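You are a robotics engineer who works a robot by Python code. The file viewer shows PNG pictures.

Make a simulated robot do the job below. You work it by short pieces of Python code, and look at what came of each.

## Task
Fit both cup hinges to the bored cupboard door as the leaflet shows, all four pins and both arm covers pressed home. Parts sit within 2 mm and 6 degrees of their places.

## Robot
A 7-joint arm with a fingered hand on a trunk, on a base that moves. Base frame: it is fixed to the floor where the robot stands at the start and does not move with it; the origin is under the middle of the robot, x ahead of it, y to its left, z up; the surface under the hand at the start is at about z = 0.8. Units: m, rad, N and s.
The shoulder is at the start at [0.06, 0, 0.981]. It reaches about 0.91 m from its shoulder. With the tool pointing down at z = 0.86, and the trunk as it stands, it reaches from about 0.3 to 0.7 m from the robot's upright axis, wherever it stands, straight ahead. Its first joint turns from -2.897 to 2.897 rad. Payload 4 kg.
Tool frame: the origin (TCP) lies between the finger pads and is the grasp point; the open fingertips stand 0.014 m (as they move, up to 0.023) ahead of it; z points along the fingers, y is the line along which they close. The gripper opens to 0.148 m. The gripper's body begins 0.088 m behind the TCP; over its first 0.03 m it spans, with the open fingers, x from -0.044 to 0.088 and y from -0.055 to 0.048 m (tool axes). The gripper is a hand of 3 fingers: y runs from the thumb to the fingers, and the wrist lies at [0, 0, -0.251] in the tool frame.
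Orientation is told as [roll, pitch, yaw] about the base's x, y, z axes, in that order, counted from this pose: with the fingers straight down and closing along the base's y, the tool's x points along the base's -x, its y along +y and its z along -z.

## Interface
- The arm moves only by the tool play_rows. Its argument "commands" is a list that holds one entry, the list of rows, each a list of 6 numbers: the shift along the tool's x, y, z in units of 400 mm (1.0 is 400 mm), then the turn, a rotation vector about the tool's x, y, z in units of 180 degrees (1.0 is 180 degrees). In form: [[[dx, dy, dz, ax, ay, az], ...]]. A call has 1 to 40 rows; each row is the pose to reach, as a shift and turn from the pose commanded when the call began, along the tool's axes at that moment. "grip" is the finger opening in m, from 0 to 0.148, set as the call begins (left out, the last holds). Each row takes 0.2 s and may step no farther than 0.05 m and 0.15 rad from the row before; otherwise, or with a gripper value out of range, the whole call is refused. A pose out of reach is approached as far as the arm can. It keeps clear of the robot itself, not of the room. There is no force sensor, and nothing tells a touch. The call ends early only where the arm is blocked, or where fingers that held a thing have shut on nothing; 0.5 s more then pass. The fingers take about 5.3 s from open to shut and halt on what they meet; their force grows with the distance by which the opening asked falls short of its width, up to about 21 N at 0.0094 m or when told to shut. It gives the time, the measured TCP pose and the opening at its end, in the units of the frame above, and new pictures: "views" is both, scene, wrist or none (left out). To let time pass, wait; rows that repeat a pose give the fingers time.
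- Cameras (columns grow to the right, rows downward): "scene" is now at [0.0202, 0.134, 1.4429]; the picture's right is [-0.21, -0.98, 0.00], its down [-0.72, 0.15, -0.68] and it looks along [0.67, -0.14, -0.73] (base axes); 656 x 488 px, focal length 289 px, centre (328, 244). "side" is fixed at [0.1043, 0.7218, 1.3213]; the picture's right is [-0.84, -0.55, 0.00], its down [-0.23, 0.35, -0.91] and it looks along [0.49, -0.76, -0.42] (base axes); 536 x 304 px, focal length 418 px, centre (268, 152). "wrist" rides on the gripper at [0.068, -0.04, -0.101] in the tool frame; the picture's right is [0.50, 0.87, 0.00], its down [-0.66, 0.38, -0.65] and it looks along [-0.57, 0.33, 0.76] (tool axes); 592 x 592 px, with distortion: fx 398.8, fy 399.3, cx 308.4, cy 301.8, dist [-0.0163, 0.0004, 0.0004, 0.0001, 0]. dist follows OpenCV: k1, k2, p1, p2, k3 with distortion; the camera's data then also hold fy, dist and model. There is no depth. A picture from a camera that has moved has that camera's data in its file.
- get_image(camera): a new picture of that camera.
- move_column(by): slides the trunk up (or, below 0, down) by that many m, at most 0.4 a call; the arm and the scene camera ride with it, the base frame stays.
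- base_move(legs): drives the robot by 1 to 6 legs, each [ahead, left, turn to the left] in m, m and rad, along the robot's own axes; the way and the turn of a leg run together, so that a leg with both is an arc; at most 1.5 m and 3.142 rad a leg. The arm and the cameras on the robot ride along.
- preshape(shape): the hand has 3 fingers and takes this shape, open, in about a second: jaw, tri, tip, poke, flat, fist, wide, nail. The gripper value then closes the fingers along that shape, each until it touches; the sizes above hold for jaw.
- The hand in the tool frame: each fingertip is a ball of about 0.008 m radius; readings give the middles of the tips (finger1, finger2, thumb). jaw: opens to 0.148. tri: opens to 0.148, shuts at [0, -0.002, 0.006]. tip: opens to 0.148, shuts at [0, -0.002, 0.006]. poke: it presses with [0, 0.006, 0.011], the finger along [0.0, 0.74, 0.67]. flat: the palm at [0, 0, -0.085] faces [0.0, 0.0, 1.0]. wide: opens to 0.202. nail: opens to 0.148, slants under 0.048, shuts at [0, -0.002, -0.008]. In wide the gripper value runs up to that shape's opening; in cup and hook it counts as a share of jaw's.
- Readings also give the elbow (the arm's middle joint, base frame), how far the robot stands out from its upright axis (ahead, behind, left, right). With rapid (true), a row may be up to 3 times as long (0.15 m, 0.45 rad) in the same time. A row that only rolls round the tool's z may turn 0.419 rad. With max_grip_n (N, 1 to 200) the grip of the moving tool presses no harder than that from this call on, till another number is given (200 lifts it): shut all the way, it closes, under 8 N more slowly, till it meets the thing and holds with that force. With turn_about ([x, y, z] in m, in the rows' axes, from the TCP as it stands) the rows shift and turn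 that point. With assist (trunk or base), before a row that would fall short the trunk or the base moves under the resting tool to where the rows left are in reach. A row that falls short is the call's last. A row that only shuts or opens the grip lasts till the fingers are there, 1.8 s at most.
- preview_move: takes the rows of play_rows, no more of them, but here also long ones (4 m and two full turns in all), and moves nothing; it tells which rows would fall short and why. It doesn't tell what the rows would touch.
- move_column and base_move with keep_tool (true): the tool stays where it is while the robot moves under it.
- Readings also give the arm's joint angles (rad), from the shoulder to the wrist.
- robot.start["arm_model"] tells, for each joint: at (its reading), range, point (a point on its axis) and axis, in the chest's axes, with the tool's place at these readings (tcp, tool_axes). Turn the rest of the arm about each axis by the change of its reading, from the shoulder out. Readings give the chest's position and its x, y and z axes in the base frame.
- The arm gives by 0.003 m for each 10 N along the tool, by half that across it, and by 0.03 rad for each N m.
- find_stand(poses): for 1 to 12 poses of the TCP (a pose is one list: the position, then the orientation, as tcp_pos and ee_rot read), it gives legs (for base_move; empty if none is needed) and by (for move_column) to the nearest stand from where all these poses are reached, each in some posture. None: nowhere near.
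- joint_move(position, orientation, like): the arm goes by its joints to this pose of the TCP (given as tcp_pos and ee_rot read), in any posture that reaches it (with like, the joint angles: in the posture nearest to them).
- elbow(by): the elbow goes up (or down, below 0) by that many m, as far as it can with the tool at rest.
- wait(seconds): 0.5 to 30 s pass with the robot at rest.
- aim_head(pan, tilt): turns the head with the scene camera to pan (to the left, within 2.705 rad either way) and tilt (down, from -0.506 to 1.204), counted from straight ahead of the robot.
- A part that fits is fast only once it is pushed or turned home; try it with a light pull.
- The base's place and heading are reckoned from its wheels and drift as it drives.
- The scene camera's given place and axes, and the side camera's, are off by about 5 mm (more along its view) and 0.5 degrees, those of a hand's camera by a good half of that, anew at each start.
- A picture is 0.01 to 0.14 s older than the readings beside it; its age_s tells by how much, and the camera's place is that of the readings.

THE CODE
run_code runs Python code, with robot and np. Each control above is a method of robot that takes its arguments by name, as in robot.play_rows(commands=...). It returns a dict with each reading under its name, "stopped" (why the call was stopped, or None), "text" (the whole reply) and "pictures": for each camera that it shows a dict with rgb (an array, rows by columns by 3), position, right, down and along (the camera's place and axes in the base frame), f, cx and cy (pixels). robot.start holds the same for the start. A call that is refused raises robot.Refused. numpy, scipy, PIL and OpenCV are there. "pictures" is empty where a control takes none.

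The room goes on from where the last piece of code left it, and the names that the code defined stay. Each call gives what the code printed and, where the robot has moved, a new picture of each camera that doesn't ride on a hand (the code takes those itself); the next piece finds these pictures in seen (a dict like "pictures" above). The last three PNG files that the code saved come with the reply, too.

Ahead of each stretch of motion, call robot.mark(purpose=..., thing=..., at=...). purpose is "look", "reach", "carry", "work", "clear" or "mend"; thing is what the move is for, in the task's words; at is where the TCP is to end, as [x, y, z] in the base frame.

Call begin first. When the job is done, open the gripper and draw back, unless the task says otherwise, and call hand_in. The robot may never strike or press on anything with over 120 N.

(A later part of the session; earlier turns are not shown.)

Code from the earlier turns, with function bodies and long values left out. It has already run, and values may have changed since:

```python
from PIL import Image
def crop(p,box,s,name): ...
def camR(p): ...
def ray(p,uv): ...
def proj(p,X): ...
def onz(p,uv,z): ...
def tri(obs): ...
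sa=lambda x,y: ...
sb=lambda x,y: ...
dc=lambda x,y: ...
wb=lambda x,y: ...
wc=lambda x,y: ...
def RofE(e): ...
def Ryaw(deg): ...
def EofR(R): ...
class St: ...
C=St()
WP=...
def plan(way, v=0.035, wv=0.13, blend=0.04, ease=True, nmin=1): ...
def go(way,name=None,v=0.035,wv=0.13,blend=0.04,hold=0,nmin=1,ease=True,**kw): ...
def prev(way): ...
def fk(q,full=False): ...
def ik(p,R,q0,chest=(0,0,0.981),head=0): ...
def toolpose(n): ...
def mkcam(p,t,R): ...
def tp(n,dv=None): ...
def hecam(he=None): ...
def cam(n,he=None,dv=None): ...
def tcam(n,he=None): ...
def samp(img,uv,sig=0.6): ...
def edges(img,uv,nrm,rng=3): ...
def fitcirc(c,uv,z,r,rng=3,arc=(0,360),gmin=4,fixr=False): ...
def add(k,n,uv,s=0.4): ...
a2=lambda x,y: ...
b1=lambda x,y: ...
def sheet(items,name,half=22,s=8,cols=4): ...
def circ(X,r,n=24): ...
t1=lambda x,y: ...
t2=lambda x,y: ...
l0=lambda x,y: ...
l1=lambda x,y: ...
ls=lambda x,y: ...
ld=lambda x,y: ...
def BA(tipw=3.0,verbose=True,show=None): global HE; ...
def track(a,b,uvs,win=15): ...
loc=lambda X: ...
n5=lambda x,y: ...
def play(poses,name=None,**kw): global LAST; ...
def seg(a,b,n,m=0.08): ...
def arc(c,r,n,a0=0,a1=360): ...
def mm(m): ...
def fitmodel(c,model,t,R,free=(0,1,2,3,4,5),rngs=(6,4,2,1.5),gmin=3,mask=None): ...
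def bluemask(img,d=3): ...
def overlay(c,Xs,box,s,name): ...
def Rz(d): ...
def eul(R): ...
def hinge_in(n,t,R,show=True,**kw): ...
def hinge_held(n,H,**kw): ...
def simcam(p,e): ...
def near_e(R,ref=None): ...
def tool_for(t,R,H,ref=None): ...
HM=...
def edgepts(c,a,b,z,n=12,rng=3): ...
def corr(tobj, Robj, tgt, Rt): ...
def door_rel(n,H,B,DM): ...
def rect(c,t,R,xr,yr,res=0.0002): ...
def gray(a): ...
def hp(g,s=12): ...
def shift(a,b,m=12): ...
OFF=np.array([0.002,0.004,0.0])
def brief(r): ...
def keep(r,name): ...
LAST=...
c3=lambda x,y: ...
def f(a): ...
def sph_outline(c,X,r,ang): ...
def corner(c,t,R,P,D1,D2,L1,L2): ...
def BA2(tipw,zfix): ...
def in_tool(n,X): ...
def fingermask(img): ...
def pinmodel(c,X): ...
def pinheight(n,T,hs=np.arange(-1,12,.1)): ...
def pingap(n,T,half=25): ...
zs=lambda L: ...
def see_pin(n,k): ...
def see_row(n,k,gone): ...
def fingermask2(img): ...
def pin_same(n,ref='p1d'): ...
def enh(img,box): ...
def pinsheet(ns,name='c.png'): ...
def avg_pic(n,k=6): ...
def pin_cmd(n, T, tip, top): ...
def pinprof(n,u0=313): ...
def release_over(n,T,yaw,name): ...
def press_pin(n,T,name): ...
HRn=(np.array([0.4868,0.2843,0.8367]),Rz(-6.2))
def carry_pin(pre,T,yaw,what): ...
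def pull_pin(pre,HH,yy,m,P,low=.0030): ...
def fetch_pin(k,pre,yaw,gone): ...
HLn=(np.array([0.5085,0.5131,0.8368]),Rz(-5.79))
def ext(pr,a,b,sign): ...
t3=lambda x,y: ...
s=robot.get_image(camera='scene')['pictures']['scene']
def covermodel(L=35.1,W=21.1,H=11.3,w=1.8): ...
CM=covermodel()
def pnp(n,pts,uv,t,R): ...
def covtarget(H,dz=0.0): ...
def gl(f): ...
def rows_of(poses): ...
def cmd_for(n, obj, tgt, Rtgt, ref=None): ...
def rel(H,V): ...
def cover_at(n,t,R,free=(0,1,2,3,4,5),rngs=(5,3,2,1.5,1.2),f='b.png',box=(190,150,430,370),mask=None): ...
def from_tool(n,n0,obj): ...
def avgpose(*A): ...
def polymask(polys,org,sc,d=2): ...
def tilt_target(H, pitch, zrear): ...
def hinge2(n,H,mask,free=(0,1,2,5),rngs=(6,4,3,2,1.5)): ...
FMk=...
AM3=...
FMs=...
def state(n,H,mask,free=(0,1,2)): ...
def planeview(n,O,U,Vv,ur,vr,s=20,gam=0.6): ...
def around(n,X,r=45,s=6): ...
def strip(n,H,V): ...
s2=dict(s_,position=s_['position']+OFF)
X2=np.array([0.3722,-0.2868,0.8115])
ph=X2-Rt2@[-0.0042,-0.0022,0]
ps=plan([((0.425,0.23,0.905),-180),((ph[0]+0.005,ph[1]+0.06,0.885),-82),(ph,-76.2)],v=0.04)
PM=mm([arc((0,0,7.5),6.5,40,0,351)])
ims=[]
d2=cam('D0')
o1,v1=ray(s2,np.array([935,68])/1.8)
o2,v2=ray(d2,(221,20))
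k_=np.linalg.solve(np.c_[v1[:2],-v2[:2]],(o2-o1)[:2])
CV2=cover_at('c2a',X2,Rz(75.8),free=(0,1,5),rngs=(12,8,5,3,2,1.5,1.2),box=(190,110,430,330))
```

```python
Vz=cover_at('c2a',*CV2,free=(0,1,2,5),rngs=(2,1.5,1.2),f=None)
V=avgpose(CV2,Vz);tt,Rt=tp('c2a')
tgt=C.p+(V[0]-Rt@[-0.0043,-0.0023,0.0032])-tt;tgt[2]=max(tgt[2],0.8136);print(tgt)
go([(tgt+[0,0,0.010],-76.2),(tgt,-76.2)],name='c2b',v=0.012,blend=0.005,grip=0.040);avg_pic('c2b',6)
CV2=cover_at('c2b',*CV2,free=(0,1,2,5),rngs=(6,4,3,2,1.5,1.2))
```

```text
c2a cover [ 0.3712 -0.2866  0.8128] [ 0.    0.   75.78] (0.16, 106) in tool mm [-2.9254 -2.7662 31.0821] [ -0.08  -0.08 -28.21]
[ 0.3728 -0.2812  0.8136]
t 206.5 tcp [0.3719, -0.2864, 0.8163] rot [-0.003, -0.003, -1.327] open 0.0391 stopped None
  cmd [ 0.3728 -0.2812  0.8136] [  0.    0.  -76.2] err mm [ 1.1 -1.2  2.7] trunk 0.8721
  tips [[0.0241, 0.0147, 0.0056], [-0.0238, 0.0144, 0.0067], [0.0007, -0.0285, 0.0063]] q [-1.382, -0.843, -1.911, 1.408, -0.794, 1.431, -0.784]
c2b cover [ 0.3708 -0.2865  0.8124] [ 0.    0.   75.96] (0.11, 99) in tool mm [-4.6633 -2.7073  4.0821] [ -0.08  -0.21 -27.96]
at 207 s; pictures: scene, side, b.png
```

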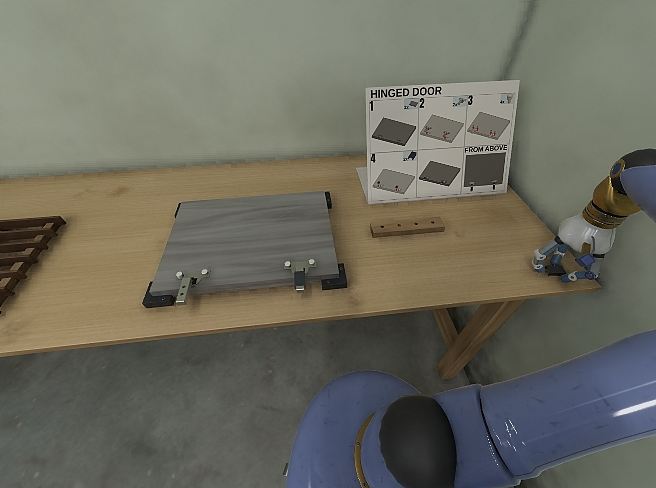

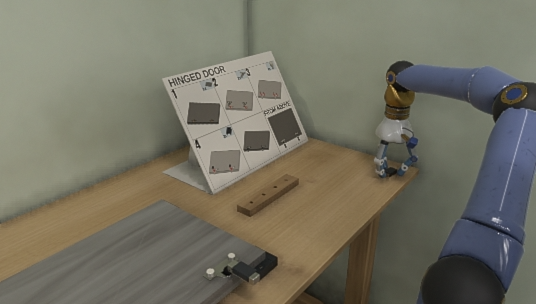

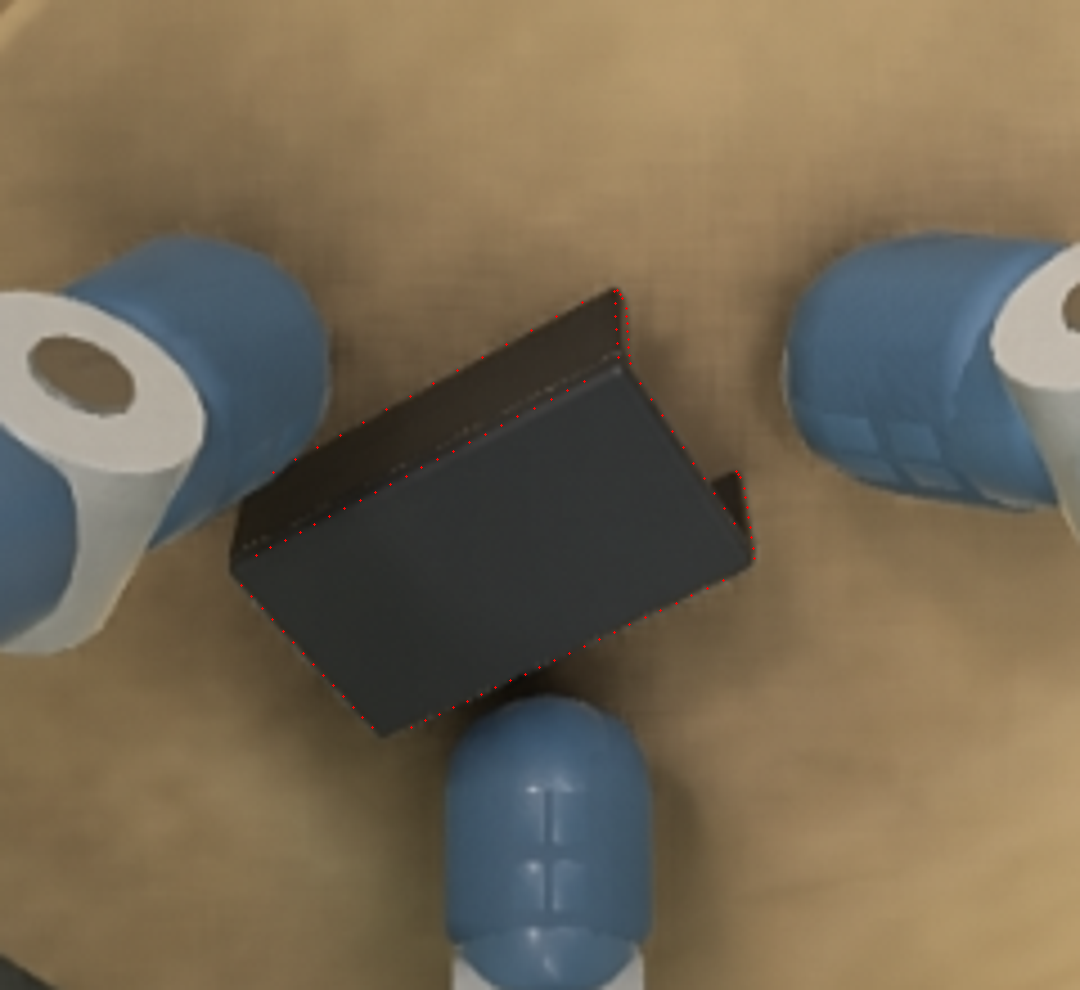

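```python
pq=C.p+[0,0,0.0012]
play([(pq,C.e.copy())]*6,name='c2c',grip=0.0,max_grip_n=5);avg_pic('c2c',4)
CV2=cover_at('c2c',*CV2,rngs=(6,4,3,2,1.5,1.2),f='a.png')
```

```text
t 208.1 tcp [0.373, -0.2855, 0.8173] rot [-0.003, -0.003, -1.327] open 0.0221 stopped None
  cmd [ 0.3728 -0.2812  0.8148] [  0.    0.  -76.2] err mm [ 2.2 -0.3  2.5] trunk 0.872
  tips [[0.0154, 0.0097, 0.0067], [-0.0159, 0.0102, 0.0063], [-0.0003, -0.0203, 0.0062]] q [-1.386, -0.845, -1.911, 1.403, -0.794, 1.435, -0.784]
c2c cover [ 0.3715 -0.2882  0.8125] [-0.67 -0.32 73.56] (0.19, 55) in tool mm [-6.082  -3.6578  4.3188] [ -0.68  -0.54 -30.36]
at 208 s; pictures: scene, side, a.png
```

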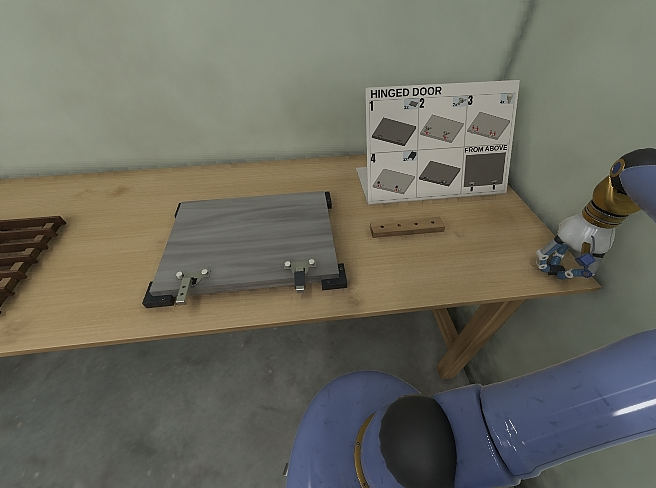

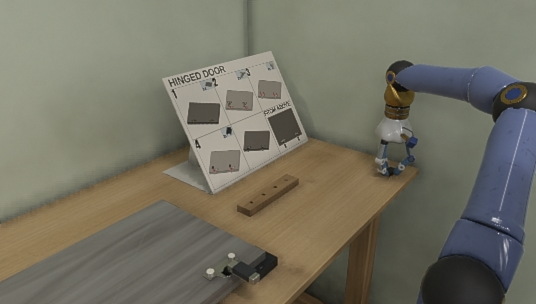

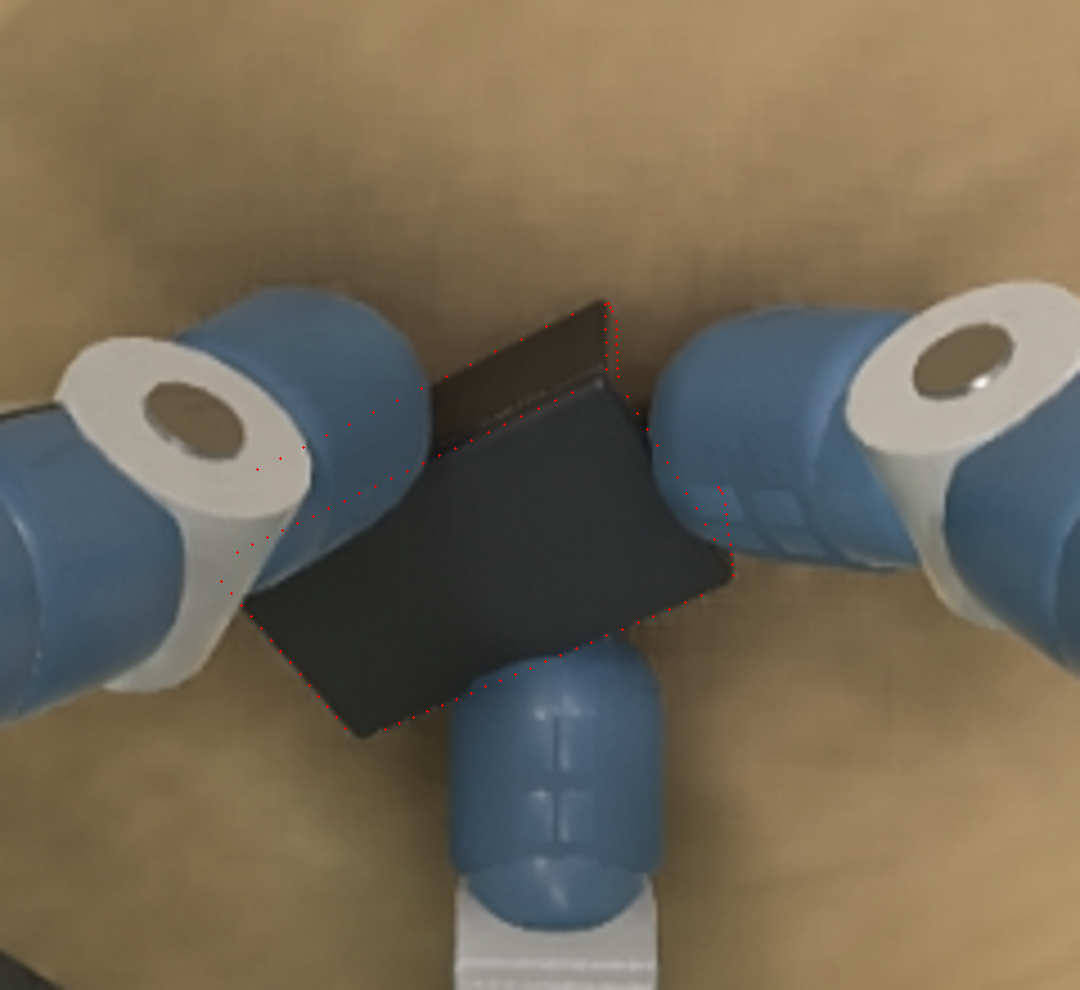

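```python
HL2=(np.array(HLn[0]),Rz(-5.3))
T2=tilt_target(HL2,8,0.006)
pc,ec=cmd_for('c2c',CV2,*T2,ref=-150);print(pc,np.degrees(ec))
robot.mark(purpose='carry',thing='second arm cover',at=[float(x) for x in pc-[0,0,0.012]-OFF])
ps=plan([(C.p+[0.001,0.003,0.016],None)],v=0.009,ease=False);assert rows_of(ps)[-1][2]<0
play(ps,name='c2d');avg_pic('c2d',6)
CVd=cover_at('c2d',*from_tool('c2d','c2c',CV2),rngs=(6,4,3,2,1.5,1.2),f='a.png')
```

```text
[0.4599 0.5175 0.8858] [   3.203     6.7719 -154.6998]
t 209.0 tcp [0.3734, -0.2814, 0.8337] rot [-0.003, -0.003, -1.327] open 0.0216 stopped None
  cmd [ 0.3738 -0.2782  0.8308] [  0.    0.  -76.2] err mm [1.6 0.8 2.9] trunk 0.8725
  tips [[0.0158, 0.008, 0.0047], [-0.0158, 0.009, 0.006], [-0.0003, -0.0203, 0.0062]] q [-1.391, -0.813, -1.915, 1.384, -0.763, 1.457, -0.798]
c2d cover [ 0.3723 -0.2844  0.8292] [-1.28 -1.46 74.09] (0.09, 53) in tool mm [-6.2586 -4.0847  4.1587] [ -1.33  -1.66 -29.86]
at 209 s; pictures: scene, side, a.png
```

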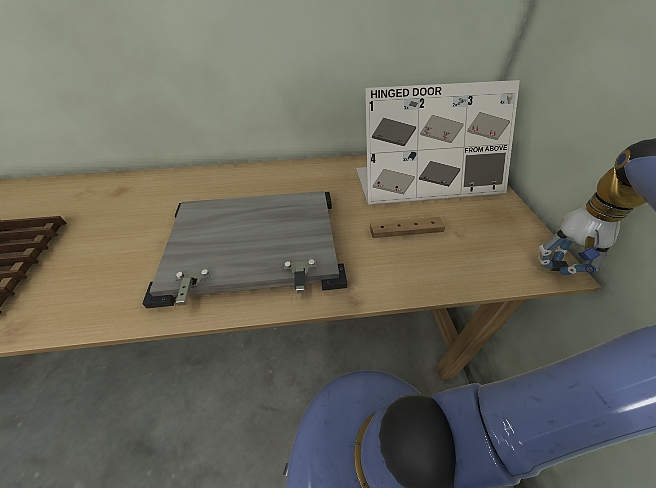

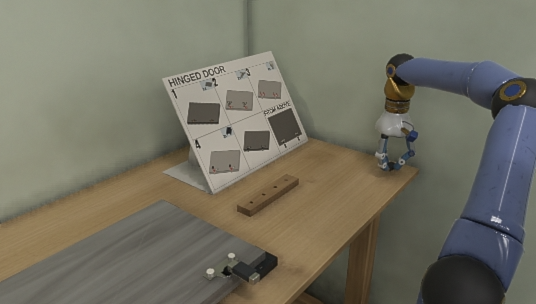

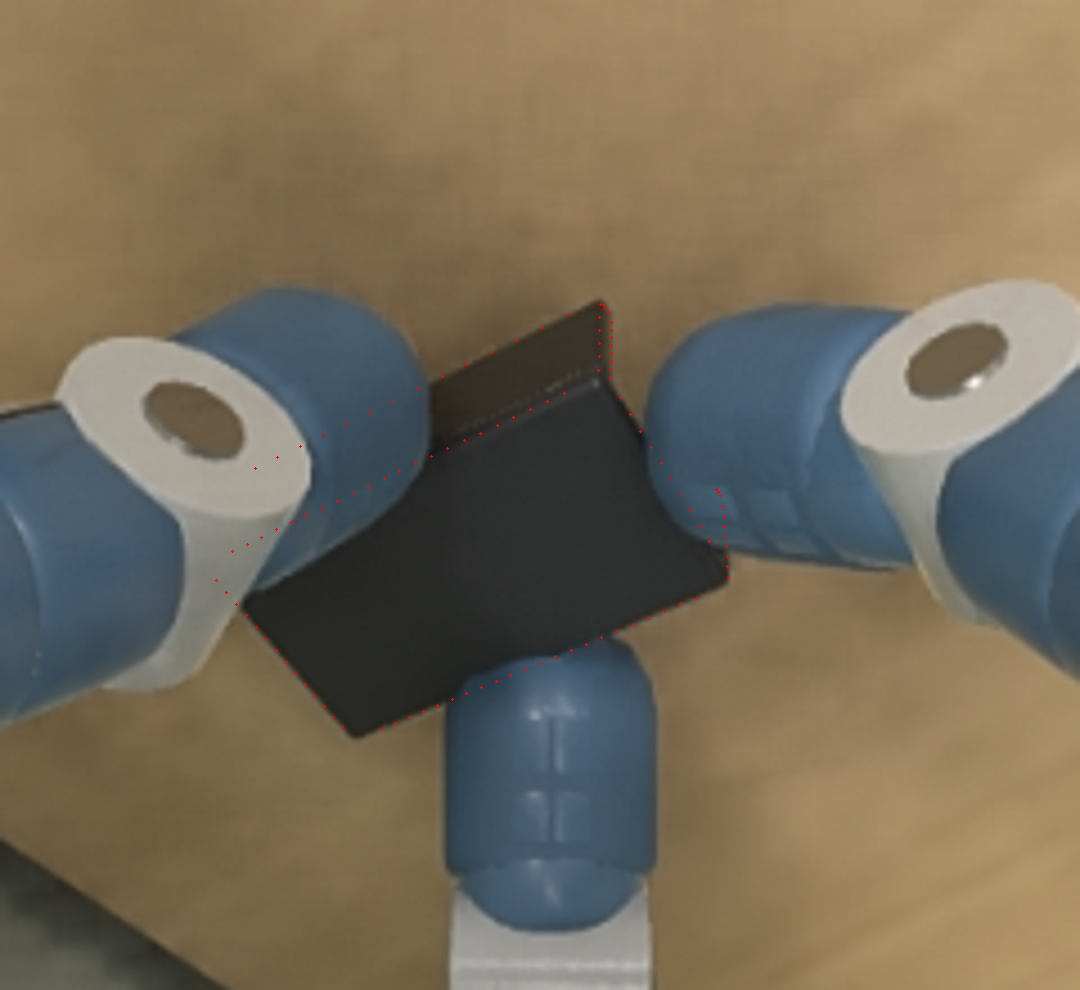

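```python
pc,ec=cmd_for('c2d',CVd,*T2,ref=-150);print(pc,np.degrees(ec))
way=[((0.385,-0.20,0.895),[0,0,np.radians(-84)]),((pc[0]-0.002,pc[1]-0.035,0.906),ec+[0,0,0.04]),(pc,ec)]
ps=plan(way,v=0.04);print(len(ps))
pv=robot.preview_move(commands=[rows_of(ps)])['text'];print(pv);assert pv.startswith('every row')
FM2=polymask([[(0,410),(70,365),(170,340),(280,287),(370,305),(428,370),(425,470),(370,530),(245,598),(190,690),(0,720)],
 [(1080,280),(900,308),(760,305),(680,345),(645,420),(665,505),(730,550),(910,570),(1080,680)],
 [(445,990),(445,710),(490,668),(560,655),(610,635),(650,670),(658,990)]],(190,150),4.5)
CVd=cover_at('c2d',*CVd,mask=FM2,rngs=(2,1.5,1.2),f=None)
play(ps,name='c2f');avg_pic('c2f',6)
Vprop=from_tool('c2f','c2d',CVd)
CV2=cover_at('c2f',*Vprop,mask=FM2,rngs=(5,4,3,2,1.5,1.2),f=None)
H2=hinge2('c2f',HL2,FM2,rngs=(10,6,4,3,2,1.5));rel(H2,CV2);rel(H2,Vprop);rel(H2,tilt_target(H2,8,0.006))
overlay(cam('c2f'),[H2[0]+np.vstack([AM3,HM[:66]])[:,:3]@H2[1].T,CV2[0]+CM[:,:3]@CV2[1].T],(210,20,490,340),3.6,'a.png')
```

```text
[0.4604 0.517  0.8856] [   2.0213    6.1556 -155.2193]
23
every row is in reach
fingertips at the last pose, as now bent (base frame): [[0.476, 0.512, 0.883], [0.448, 0.498, 0.879], [0.451, 0.531, 0.879]]
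c2d cover [ 0.3722 -0.2844  0.8292] [-1.25 -1.5  74.14] (0.1, 48) in tool mm [-6.2304 -4.1     4.1054] [ -1.3   -1.69 -29.82]
t 214.0 tcp [0.4566, 0.512, 0.8874] rot [0.038, 0.104, -2.708] open 0.0223 stopped None
  cmd [0.4604 0.517  0.8856] [   2.0213    6.1556 -155.2193] err mm [-1.8 -1.   1.8] trunk 0.872
  tips [[0.0147, 0.0084, 0.0053], [-0.0158, 0.009, 0.006], [-0.0003, -0.0203, 0.0062]] q [-1.056, 0.326, -0.279, 1.504, 0.019, 1.237, 1.929]
c2f cover [0.4516 0.5182 0.8826] [ 1.66 -7.26 -5.27] (0.17, 50) in tool mm [-6.0583 -4.3896  3.6554] [  0.52  -0.96 -29.86]
c2f hinge [0.5069 0.514  0.8379] [ 0.    0.   -5.82] (0.09, 52)
cover in hinge frame mm [-55.4755  -1.3862  44.7324] [ 1.66 -7.26  0.55]
cover in hinge frame mm [-55.4273  -1.7136  44.278 ] [-0.17 -7.99  0.57]
cover in hinge frame mm [-55.2479   0.      43.8325] [-0. -8.  0.]
at 214 s; pictures: scene, side, a.png
```

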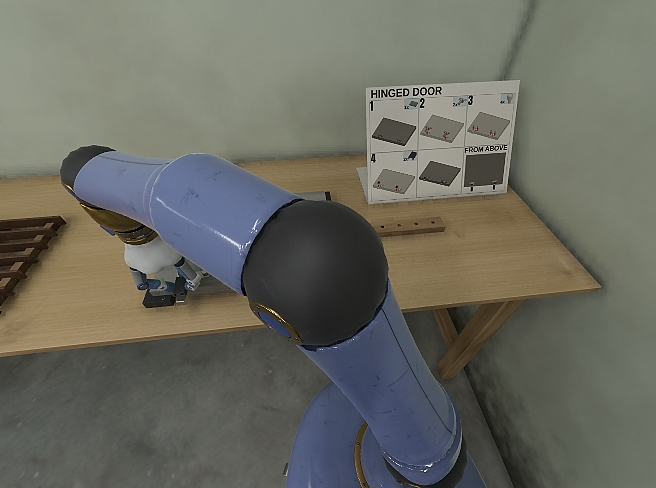

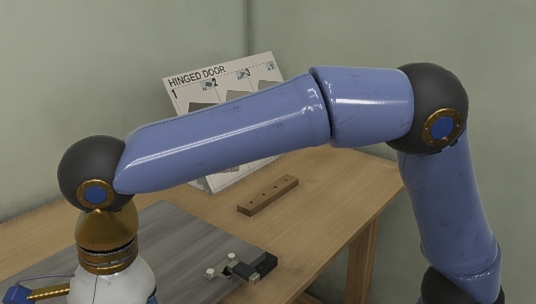

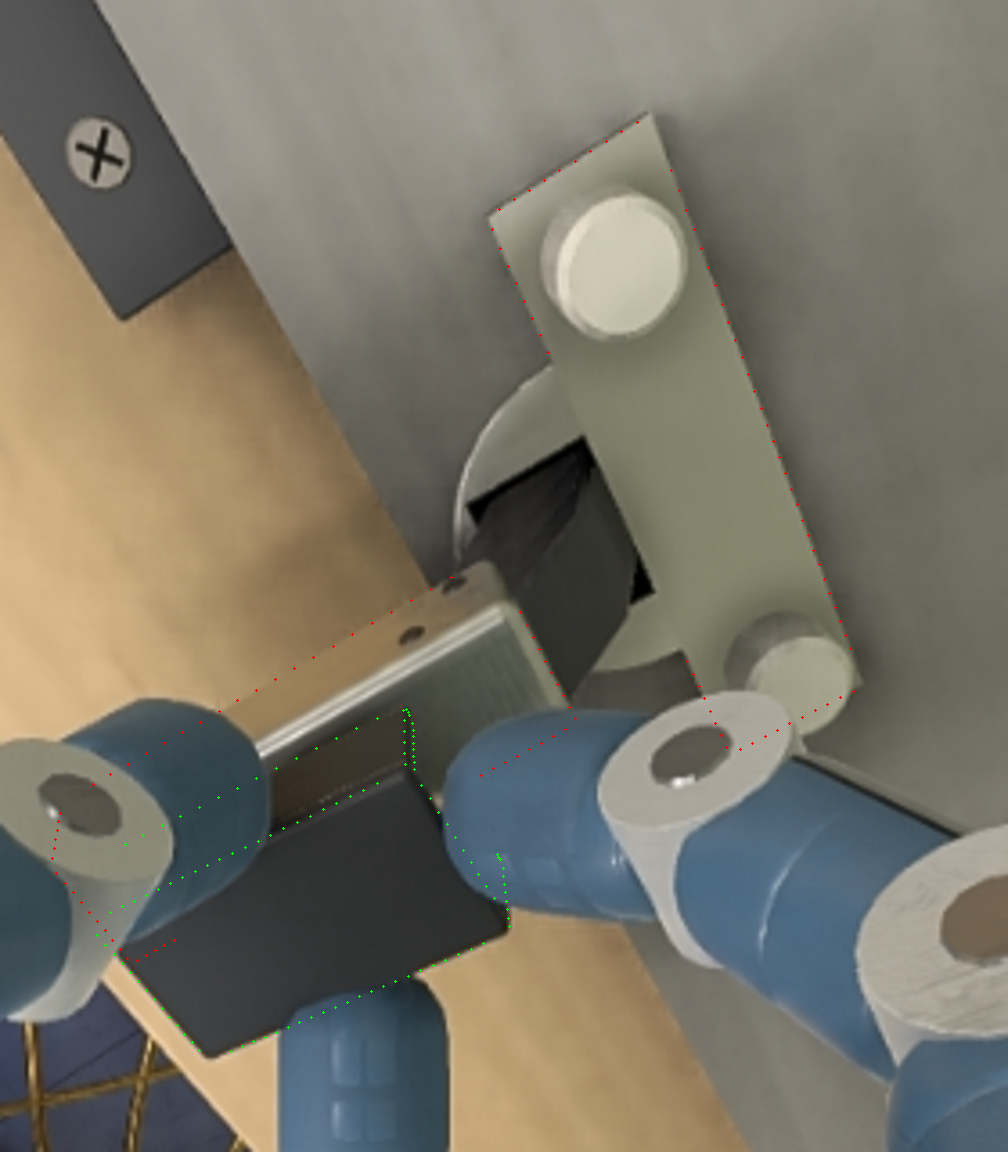

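```python
V=avgpose(CV2,Vprop)
pc,ec=corr(*V,*tilt_target(H2,8,0.0008));print(pc-C.p,np.degrees(ec))
go([(pc+[0,0,0.002],ec),(pc,ec)],name='c2g',v=0.004,blend=0.001,ease=False);avg_pic('c2g',6)
Vprop=from_tool('c2g','c2f',V)
CV2=cover_at('c2g',*Vprop,mask=FM2,rngs=(4,3,2,1.5,1.2),f=None)
H2=hinge2('c2g',H2,FM2);rel(H2,CV2);rel(H2,Vprop);rel(H2,tilt_target(H2,8,0.0008))
overlay(cam('c2g'),[H2[0]+AM3[:,:3]@H2[1].T,CV2[0]+CM[:,:3]@CV2[1].T],(210,150,400,340),5.5,'a.png')
```

```text
[ 0.0003  0.0015 -0.0058] [   2.8584    6.1111 -155.7901]
t 214.7 tcp [0.4591, 0.5139, 0.8806] rot [0.048, 0.108, -2.714] open 0.0223 stopped None
  cmd [0.4607 0.5185 0.8798] [   2.8584    6.1111 -155.7901] err mm [ 0.4 -0.6  0.8] trunk 0.872
  tips [[0.0147, 0.0084, 0.0053], [-0.0158, 0.009, 0.006], [-0.0003, -0.0203, 0.0062]] q [-1.063, 0.337, -0.281, 1.508, 0.009, 1.225, 1.946]
c2g cover [0.453  0.5194 0.8748] [ 0.72 -7.87 -5.58] (0.1, 47) in tool mm [-6.7378 -4.1924  4.4255] [  0.05  -1.16 -29.73]
c2g hinge [0.5076 0.5134 0.8364] [ 0.    0.   -5.81] (0.09, 50)
cover in hinge frame mm [-54.916    0.4785  38.3388] [ 0.72 -7.87  0.23]
cover in hinge frame mm [-54.4956   0.8136  38.9412] [ 0.3  -8.04  0.12]
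cover in hinge frame mm [-55.2479  -0.      38.6325] [ 0. -8. -0.]
at 215 s; pictures: scene, side, a.png
```

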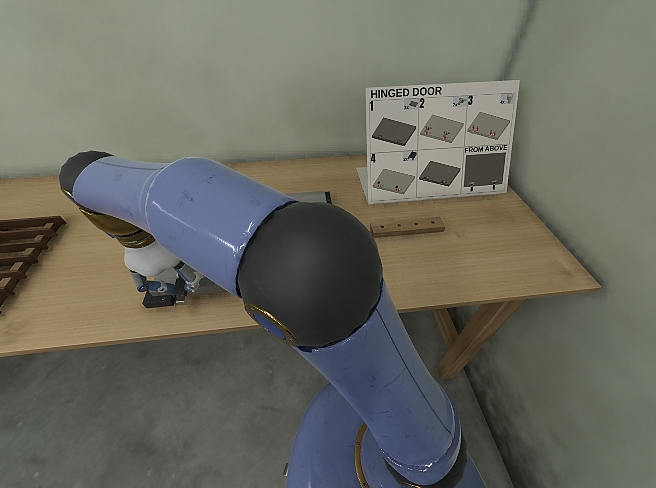

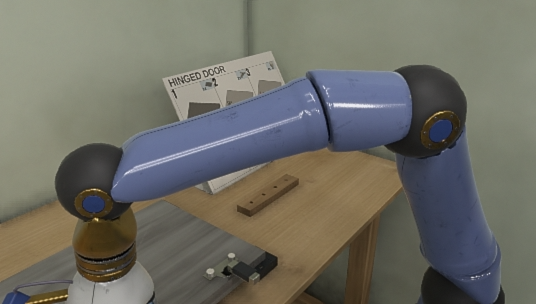

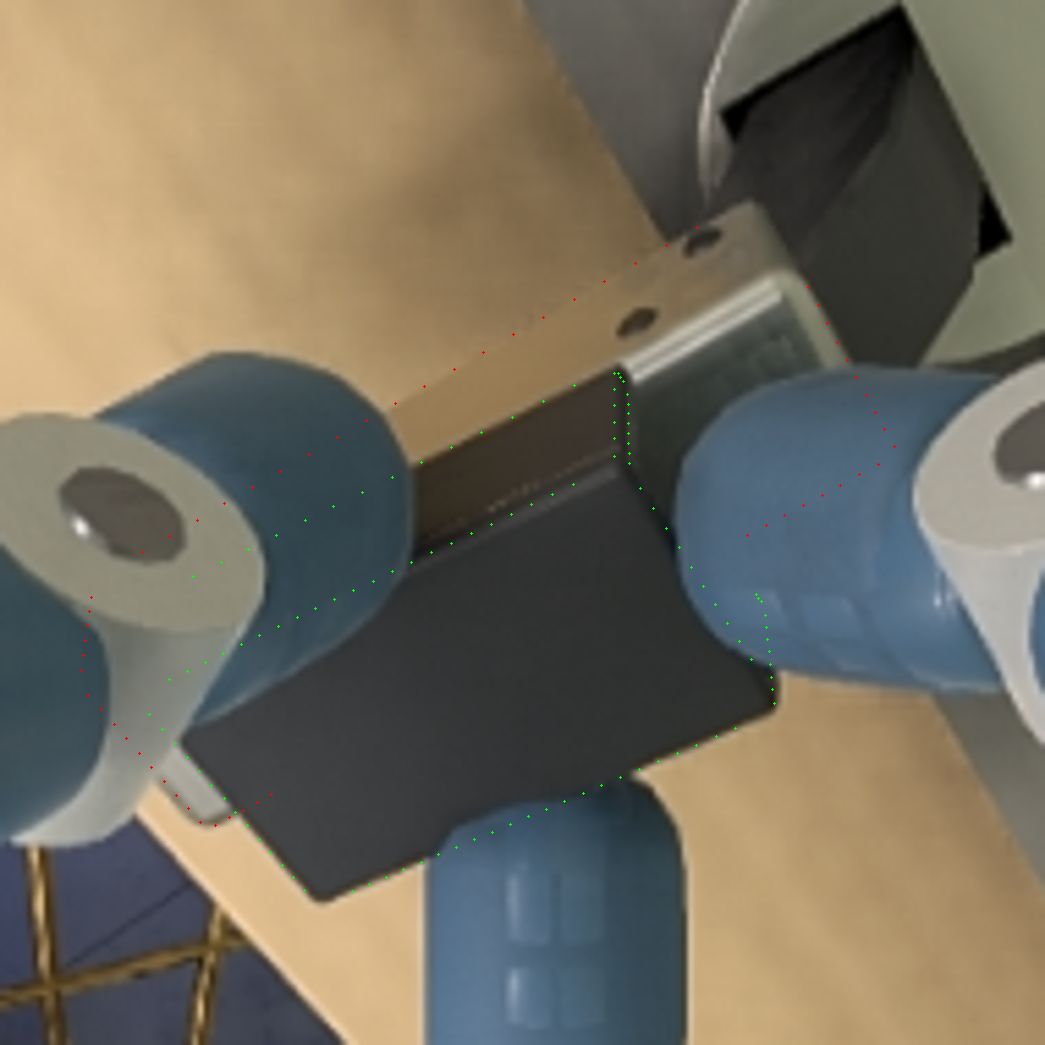

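```python
V=avgpose(CV2,CV2,Vprop)
T2=tilt_target(H2,8,-0.0066);T2=(T2[0]+H2[1]@[0.0001,0.0003,0],T2[1])
pc,ec=corr(*V,*T2);print(pc-C.p,np.degrees(ec))
go([(pc+[0,0,0.005],ec),(pc,ec)],name='c2j',v=0.003,blend=0.001,ease=False);avg_pic('c2j',6)
Vprop=from_tool('c2j','c2g',V)
CV2=cover_at('c2j',*Vprop,mask=FM2,rngs=(4,3,2,1.5,1.2),f=None)
H2=hinge2('c2j',H2,FM2);rel(H2,CV2);rel(H2,Vprop)
overlay(cam('c2j'),[H2[0]+AM3[:,:3]@H2[1].T,CV2[0]+CM[:,:3]@CV2[1].T],(210,150,400,340),5.5,'a.png')
dd=H2[1].T@(CV2[0]-H2[0]);ee=eul(H2[1].T@CV2[1])
q_=fitmodel(cam('c2j'),CM,*CV2,rngs=(1.2,),gmin=2,mask=FM2)[2]
if dd[2]<0.0328 and abs(dd[1])<0.0015 and abs(ee[0])<3 and abs(ee[2])<3 and q_[1]>40 and q_[0]<0.2:
    robot.mark(purpose='clear',thing='second arm cover',at=[float(x) for x in C.p+[0,0,0.015]-OFF])
    play([(C.p.copy(),C.e.copy())],name='c2k',grip=0.038);avg_pic('c2k',8)
    H2=hinge2('c2k',H2,FMk)
    CV2=cover_at('c2k',*covtarget(H2,0.002),mask=FMk,rngs=(6,4,3,2,1.5,1.2),f=None);rel(H2,CV2)
    CVl=cover_at('c2k',*covtarget(H2,0.002),free=(0,1,2,5),mask=FMk,rngs=(6,4,3,2,1.5,1.2),f=None);rel(H2,CVl)
    overlay(cam('c2k'),[H2[0]+AM3[:,:3]@H2[1].T,CV2[0]+CM[:,:3]@CV2[1].T],(210,150,400,340),5.5,'b.png')
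```

```text
[-0.0004 -0.0002 -0.0073] [   3.3963    5.8878 -156.0042]
t 215.4 tcp [0.4579, 0.5137, 0.8742] rot [0.061, 0.1, -2.725] open 0.0224 stopped None
  cmd [0.4603 0.5183 0.8725] [   3.3963    5.8878 -156.0042] err mm [-0.4 -0.6  1.7] trunk 0.8721
  tips [[0.0147, 0.0084, 0.0053], [-0.0158, 0.009, 0.006], [-0.0003, -0.0203, 0.0062]] q [-1.066, 0.347, -0.283, 1.513, 0.003, 1.222, 1.958]
c2j cover [0.453  0.5194 0.8685] [ 0.22 -6.83 -6.78] (0.12, 50) in tool mm [-6.0078 -4.2488  3.8074] [  0.2   -0.11 -30.54]
c2j hinge [0.5078 0.5136 0.8361] [ 0.    0.   -5.76] (0.08, 51)
cover in hinge frame mm [-55.0405   0.2481  32.354 ] [ 0.22 -6.83 -1.02]
cover in hinge frame mm [-55.4303  -0.0489  31.8692] [-0.17 -7.94 -0.23]
t 216.9 tcp [0.4569, 0.5138, 0.8719] rot [0.061, 0.099, -2.723] open 0.0374 stopped None
  cmd [0.4603 0.5183 0.8725] [   3.3963    5.8878 -156.0042] err mm [-1.4 -0.5 -0.6] trunk 0.872
  tips [[0.024, 0.0141, 0.0058], [-0.0223, 0.0123, 0.0061], [0.0, -0.0268, 0.007]] q [-1.068, 0.349, -0.283, 1.515, 0.003, 1.22, 1.96]
c2k hinge [0.5071 0.5135 0.8381] [ 0.    0.   -5.84] (0.13, 50)
c2k cover [0.4527 0.5193 0.8655] [ 1.05  0.42 -7.08] (0.12, 102) in tool mm [-6.0638 -4.4493  5.8513] [  1.01   7.09 -30.87]
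cover in hinge frame mm [-54.6377   0.2882  27.3873] [ 1.05  0.42 -1.24]
c2k cover [0.4527 0.5193 0.8655] [ 0.   0.  -6.8] (0.21, 98) in tool mm [-6.1204 -4.4499  5.8922] [ -0.01   6.67 -30.58]
cover in hinge frame mm [-54.6821   0.2606  27.341 ] [ 0.    0.   -0.95]
at 217 s; pictures: scene, side, a.png, b.png
```

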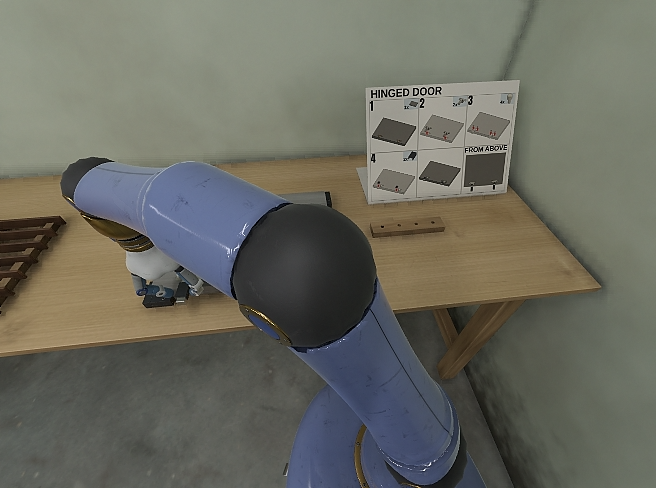

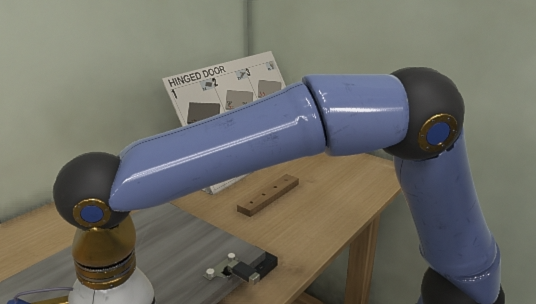

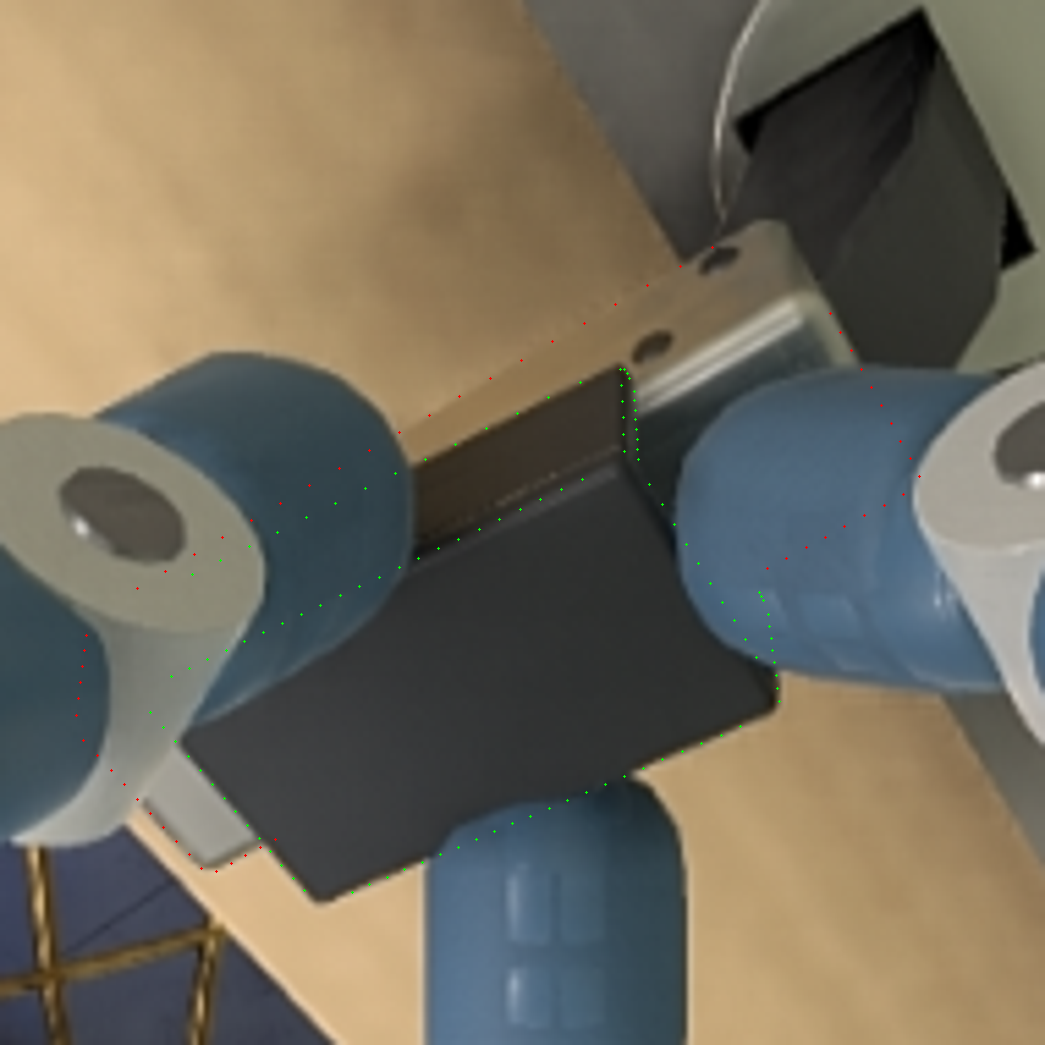

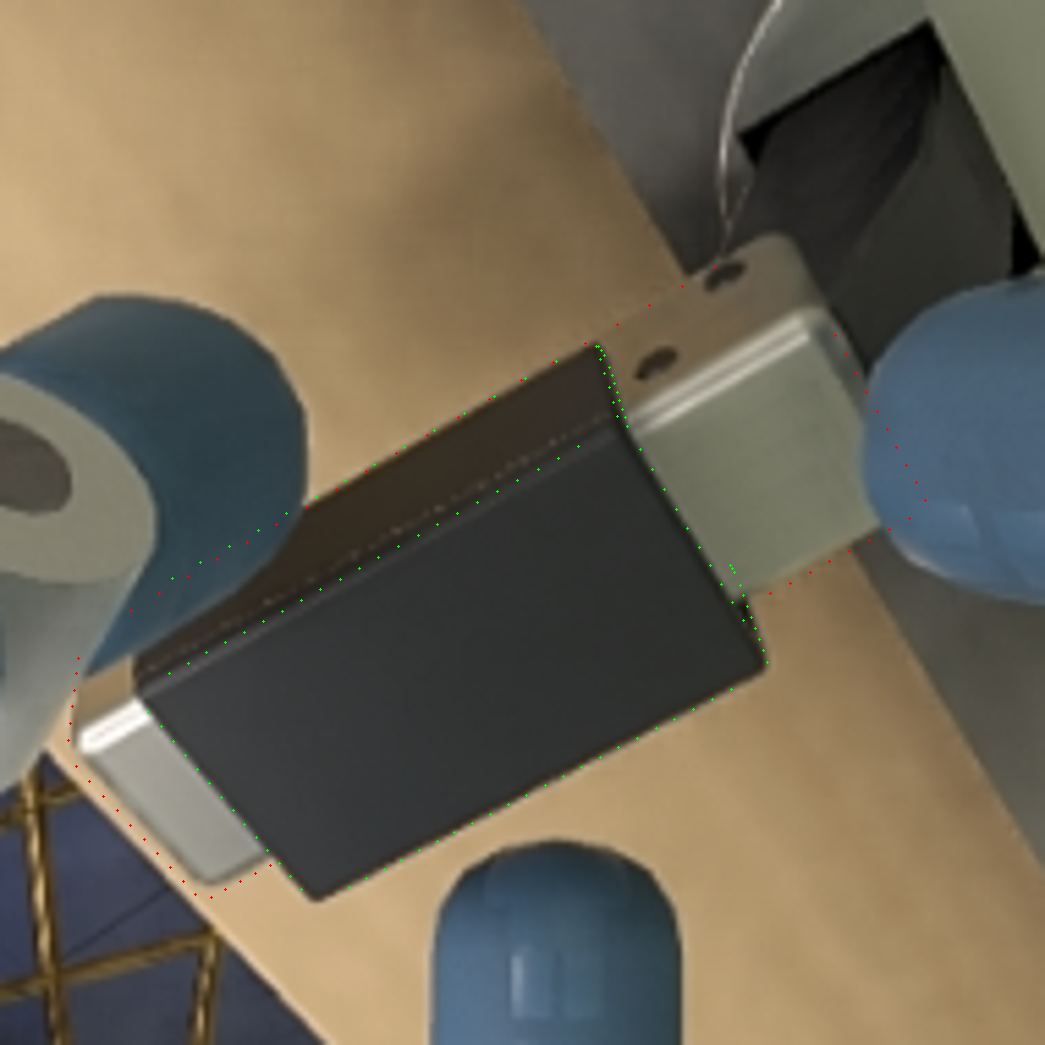

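```python
cc=np.array([0.4539,0.5197])
robot.mark(purpose='work',thing='second arm cover',at=[float(x) for x in np.r_[cc,0.8775]-OFF])
eL=np.radians([0,0,-185.8]);p0_,e0_=C.p.copy(),C.e.copy()
ps=[]
for z_,a_ in zip([0.885,0.888,0.888,0.887,0.885,0.883],[0.1,0.32,0.57,0.79,0.93,1.0]):
    ps.append((np.r_[p0_[:2]+(cc-p0_[:2])*a_,z_],e0_+(eL-e0_)*a_))
play(ps,name='c2l',grip=0.0,max_grip_n=200);avg_pic('c2l',6)
Hl,Vl=state('c2l',H2,FMs)
overlay(cam('c2l'),[Hl[0]+AM3[:,:3]@Hl[1].T,Vl[0]+CM[:,:3]@Vl[1].T],(270,140,400,260),8,'a.png')
dd=Hl[1].T@(Vl[0]-Hl[0]);dt_=in_tool('c2l',Vl[0])
if abs(dd[0]+0.0549)<0.001 and abs(dd[1])<0.0012 and dd[2]<0.030 and np.abs(dt_[:2]).max()<0.002 and LAST['opening']<0.002:
    go([(np.r_[C.p[:2],0.866],None)],name='c2m',v=0.0035,ease=False);avg_pic('c2m',6)
    Hm,Vm=state('c2m',H2,FMs)
    overlay(cam('c2m'),[Hm[0]+AM3[:,:3]@Hm[1].T,Vm[0]+CM[:,:3]@Vm[1].T],(200,20,500,340),3.4,'b.png')
```

```text
t 218.6 tcp [0.4522, 0.516, 0.8834] rot [0.001, 0.0, 3.044] open 0.0002 stopped None
  cmd [0.4539 0.5197 0.883 ] [   0.     0.  -185.8] err mm [0.3 0.3 0.4] trunk 0.872
  tips [[0.0076, 0.004, 0.0068], [-0.0065, 0.0045, 0.007], [0.0, -0.0069, 0.0069]] q [-1.065, 0.394, -0.344, 1.419, 0.133, 1.353, 2.384]
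c2l hinge [0.5079 0.5133 0.8368] [ 0.    0.   -5.78] (0.1, 62)
c2l cover [0.4531 0.5188 0.8645] [ 0.    0.   -5.78] (0.23, 44) in tool mm [-0.4402  0.755  18.612 ] [ 0.06  0.   -0.11]
cover in hinge frame mm [-55.0004  -0.0052  27.6944] [0. 0. 0.]
tcp in hinge [-54.5626   0.7711  46.3056]
t 220.0 tcp [0.45, 0.5152, 0.8783] rot [-0.004, 0.003, 3.046] open 0.0002 stopped None
  cmd [0.4539 0.5197 0.866 ] [   0.     0.  -185.8] err mm [-1.9 -0.5 12.3] trunk 0.8712
  tips [[0.0062, 0.0041, 0.0062], [-0.0051, 0.0047, 0.0051], [0.0002, -0.0046, 0.0065]] q [-1.065, 0.393, -0.342, 1.442, 0.134, 1.328, 2.382]
c2m hinge [0.5067 0.5139 0.8367] [ 0.    0.   -5.66] (0.01, 61)
c2m cover [0.4521 0.5196 0.8644] [ 0.    0.   -5.66] (0.41, 47) in tool mm [ 1.3759 -0.2491 13.404 ] [-0.23  0.12 -0.1 ]
cover in hinge frame mm [-54.8917   0.2751  27.7068] [0. 0. 0.]
tcp in hinge [-56.2957  -0.0306  41.1067]
at 220 s; pictures: scene, side, a.png, b.png
```

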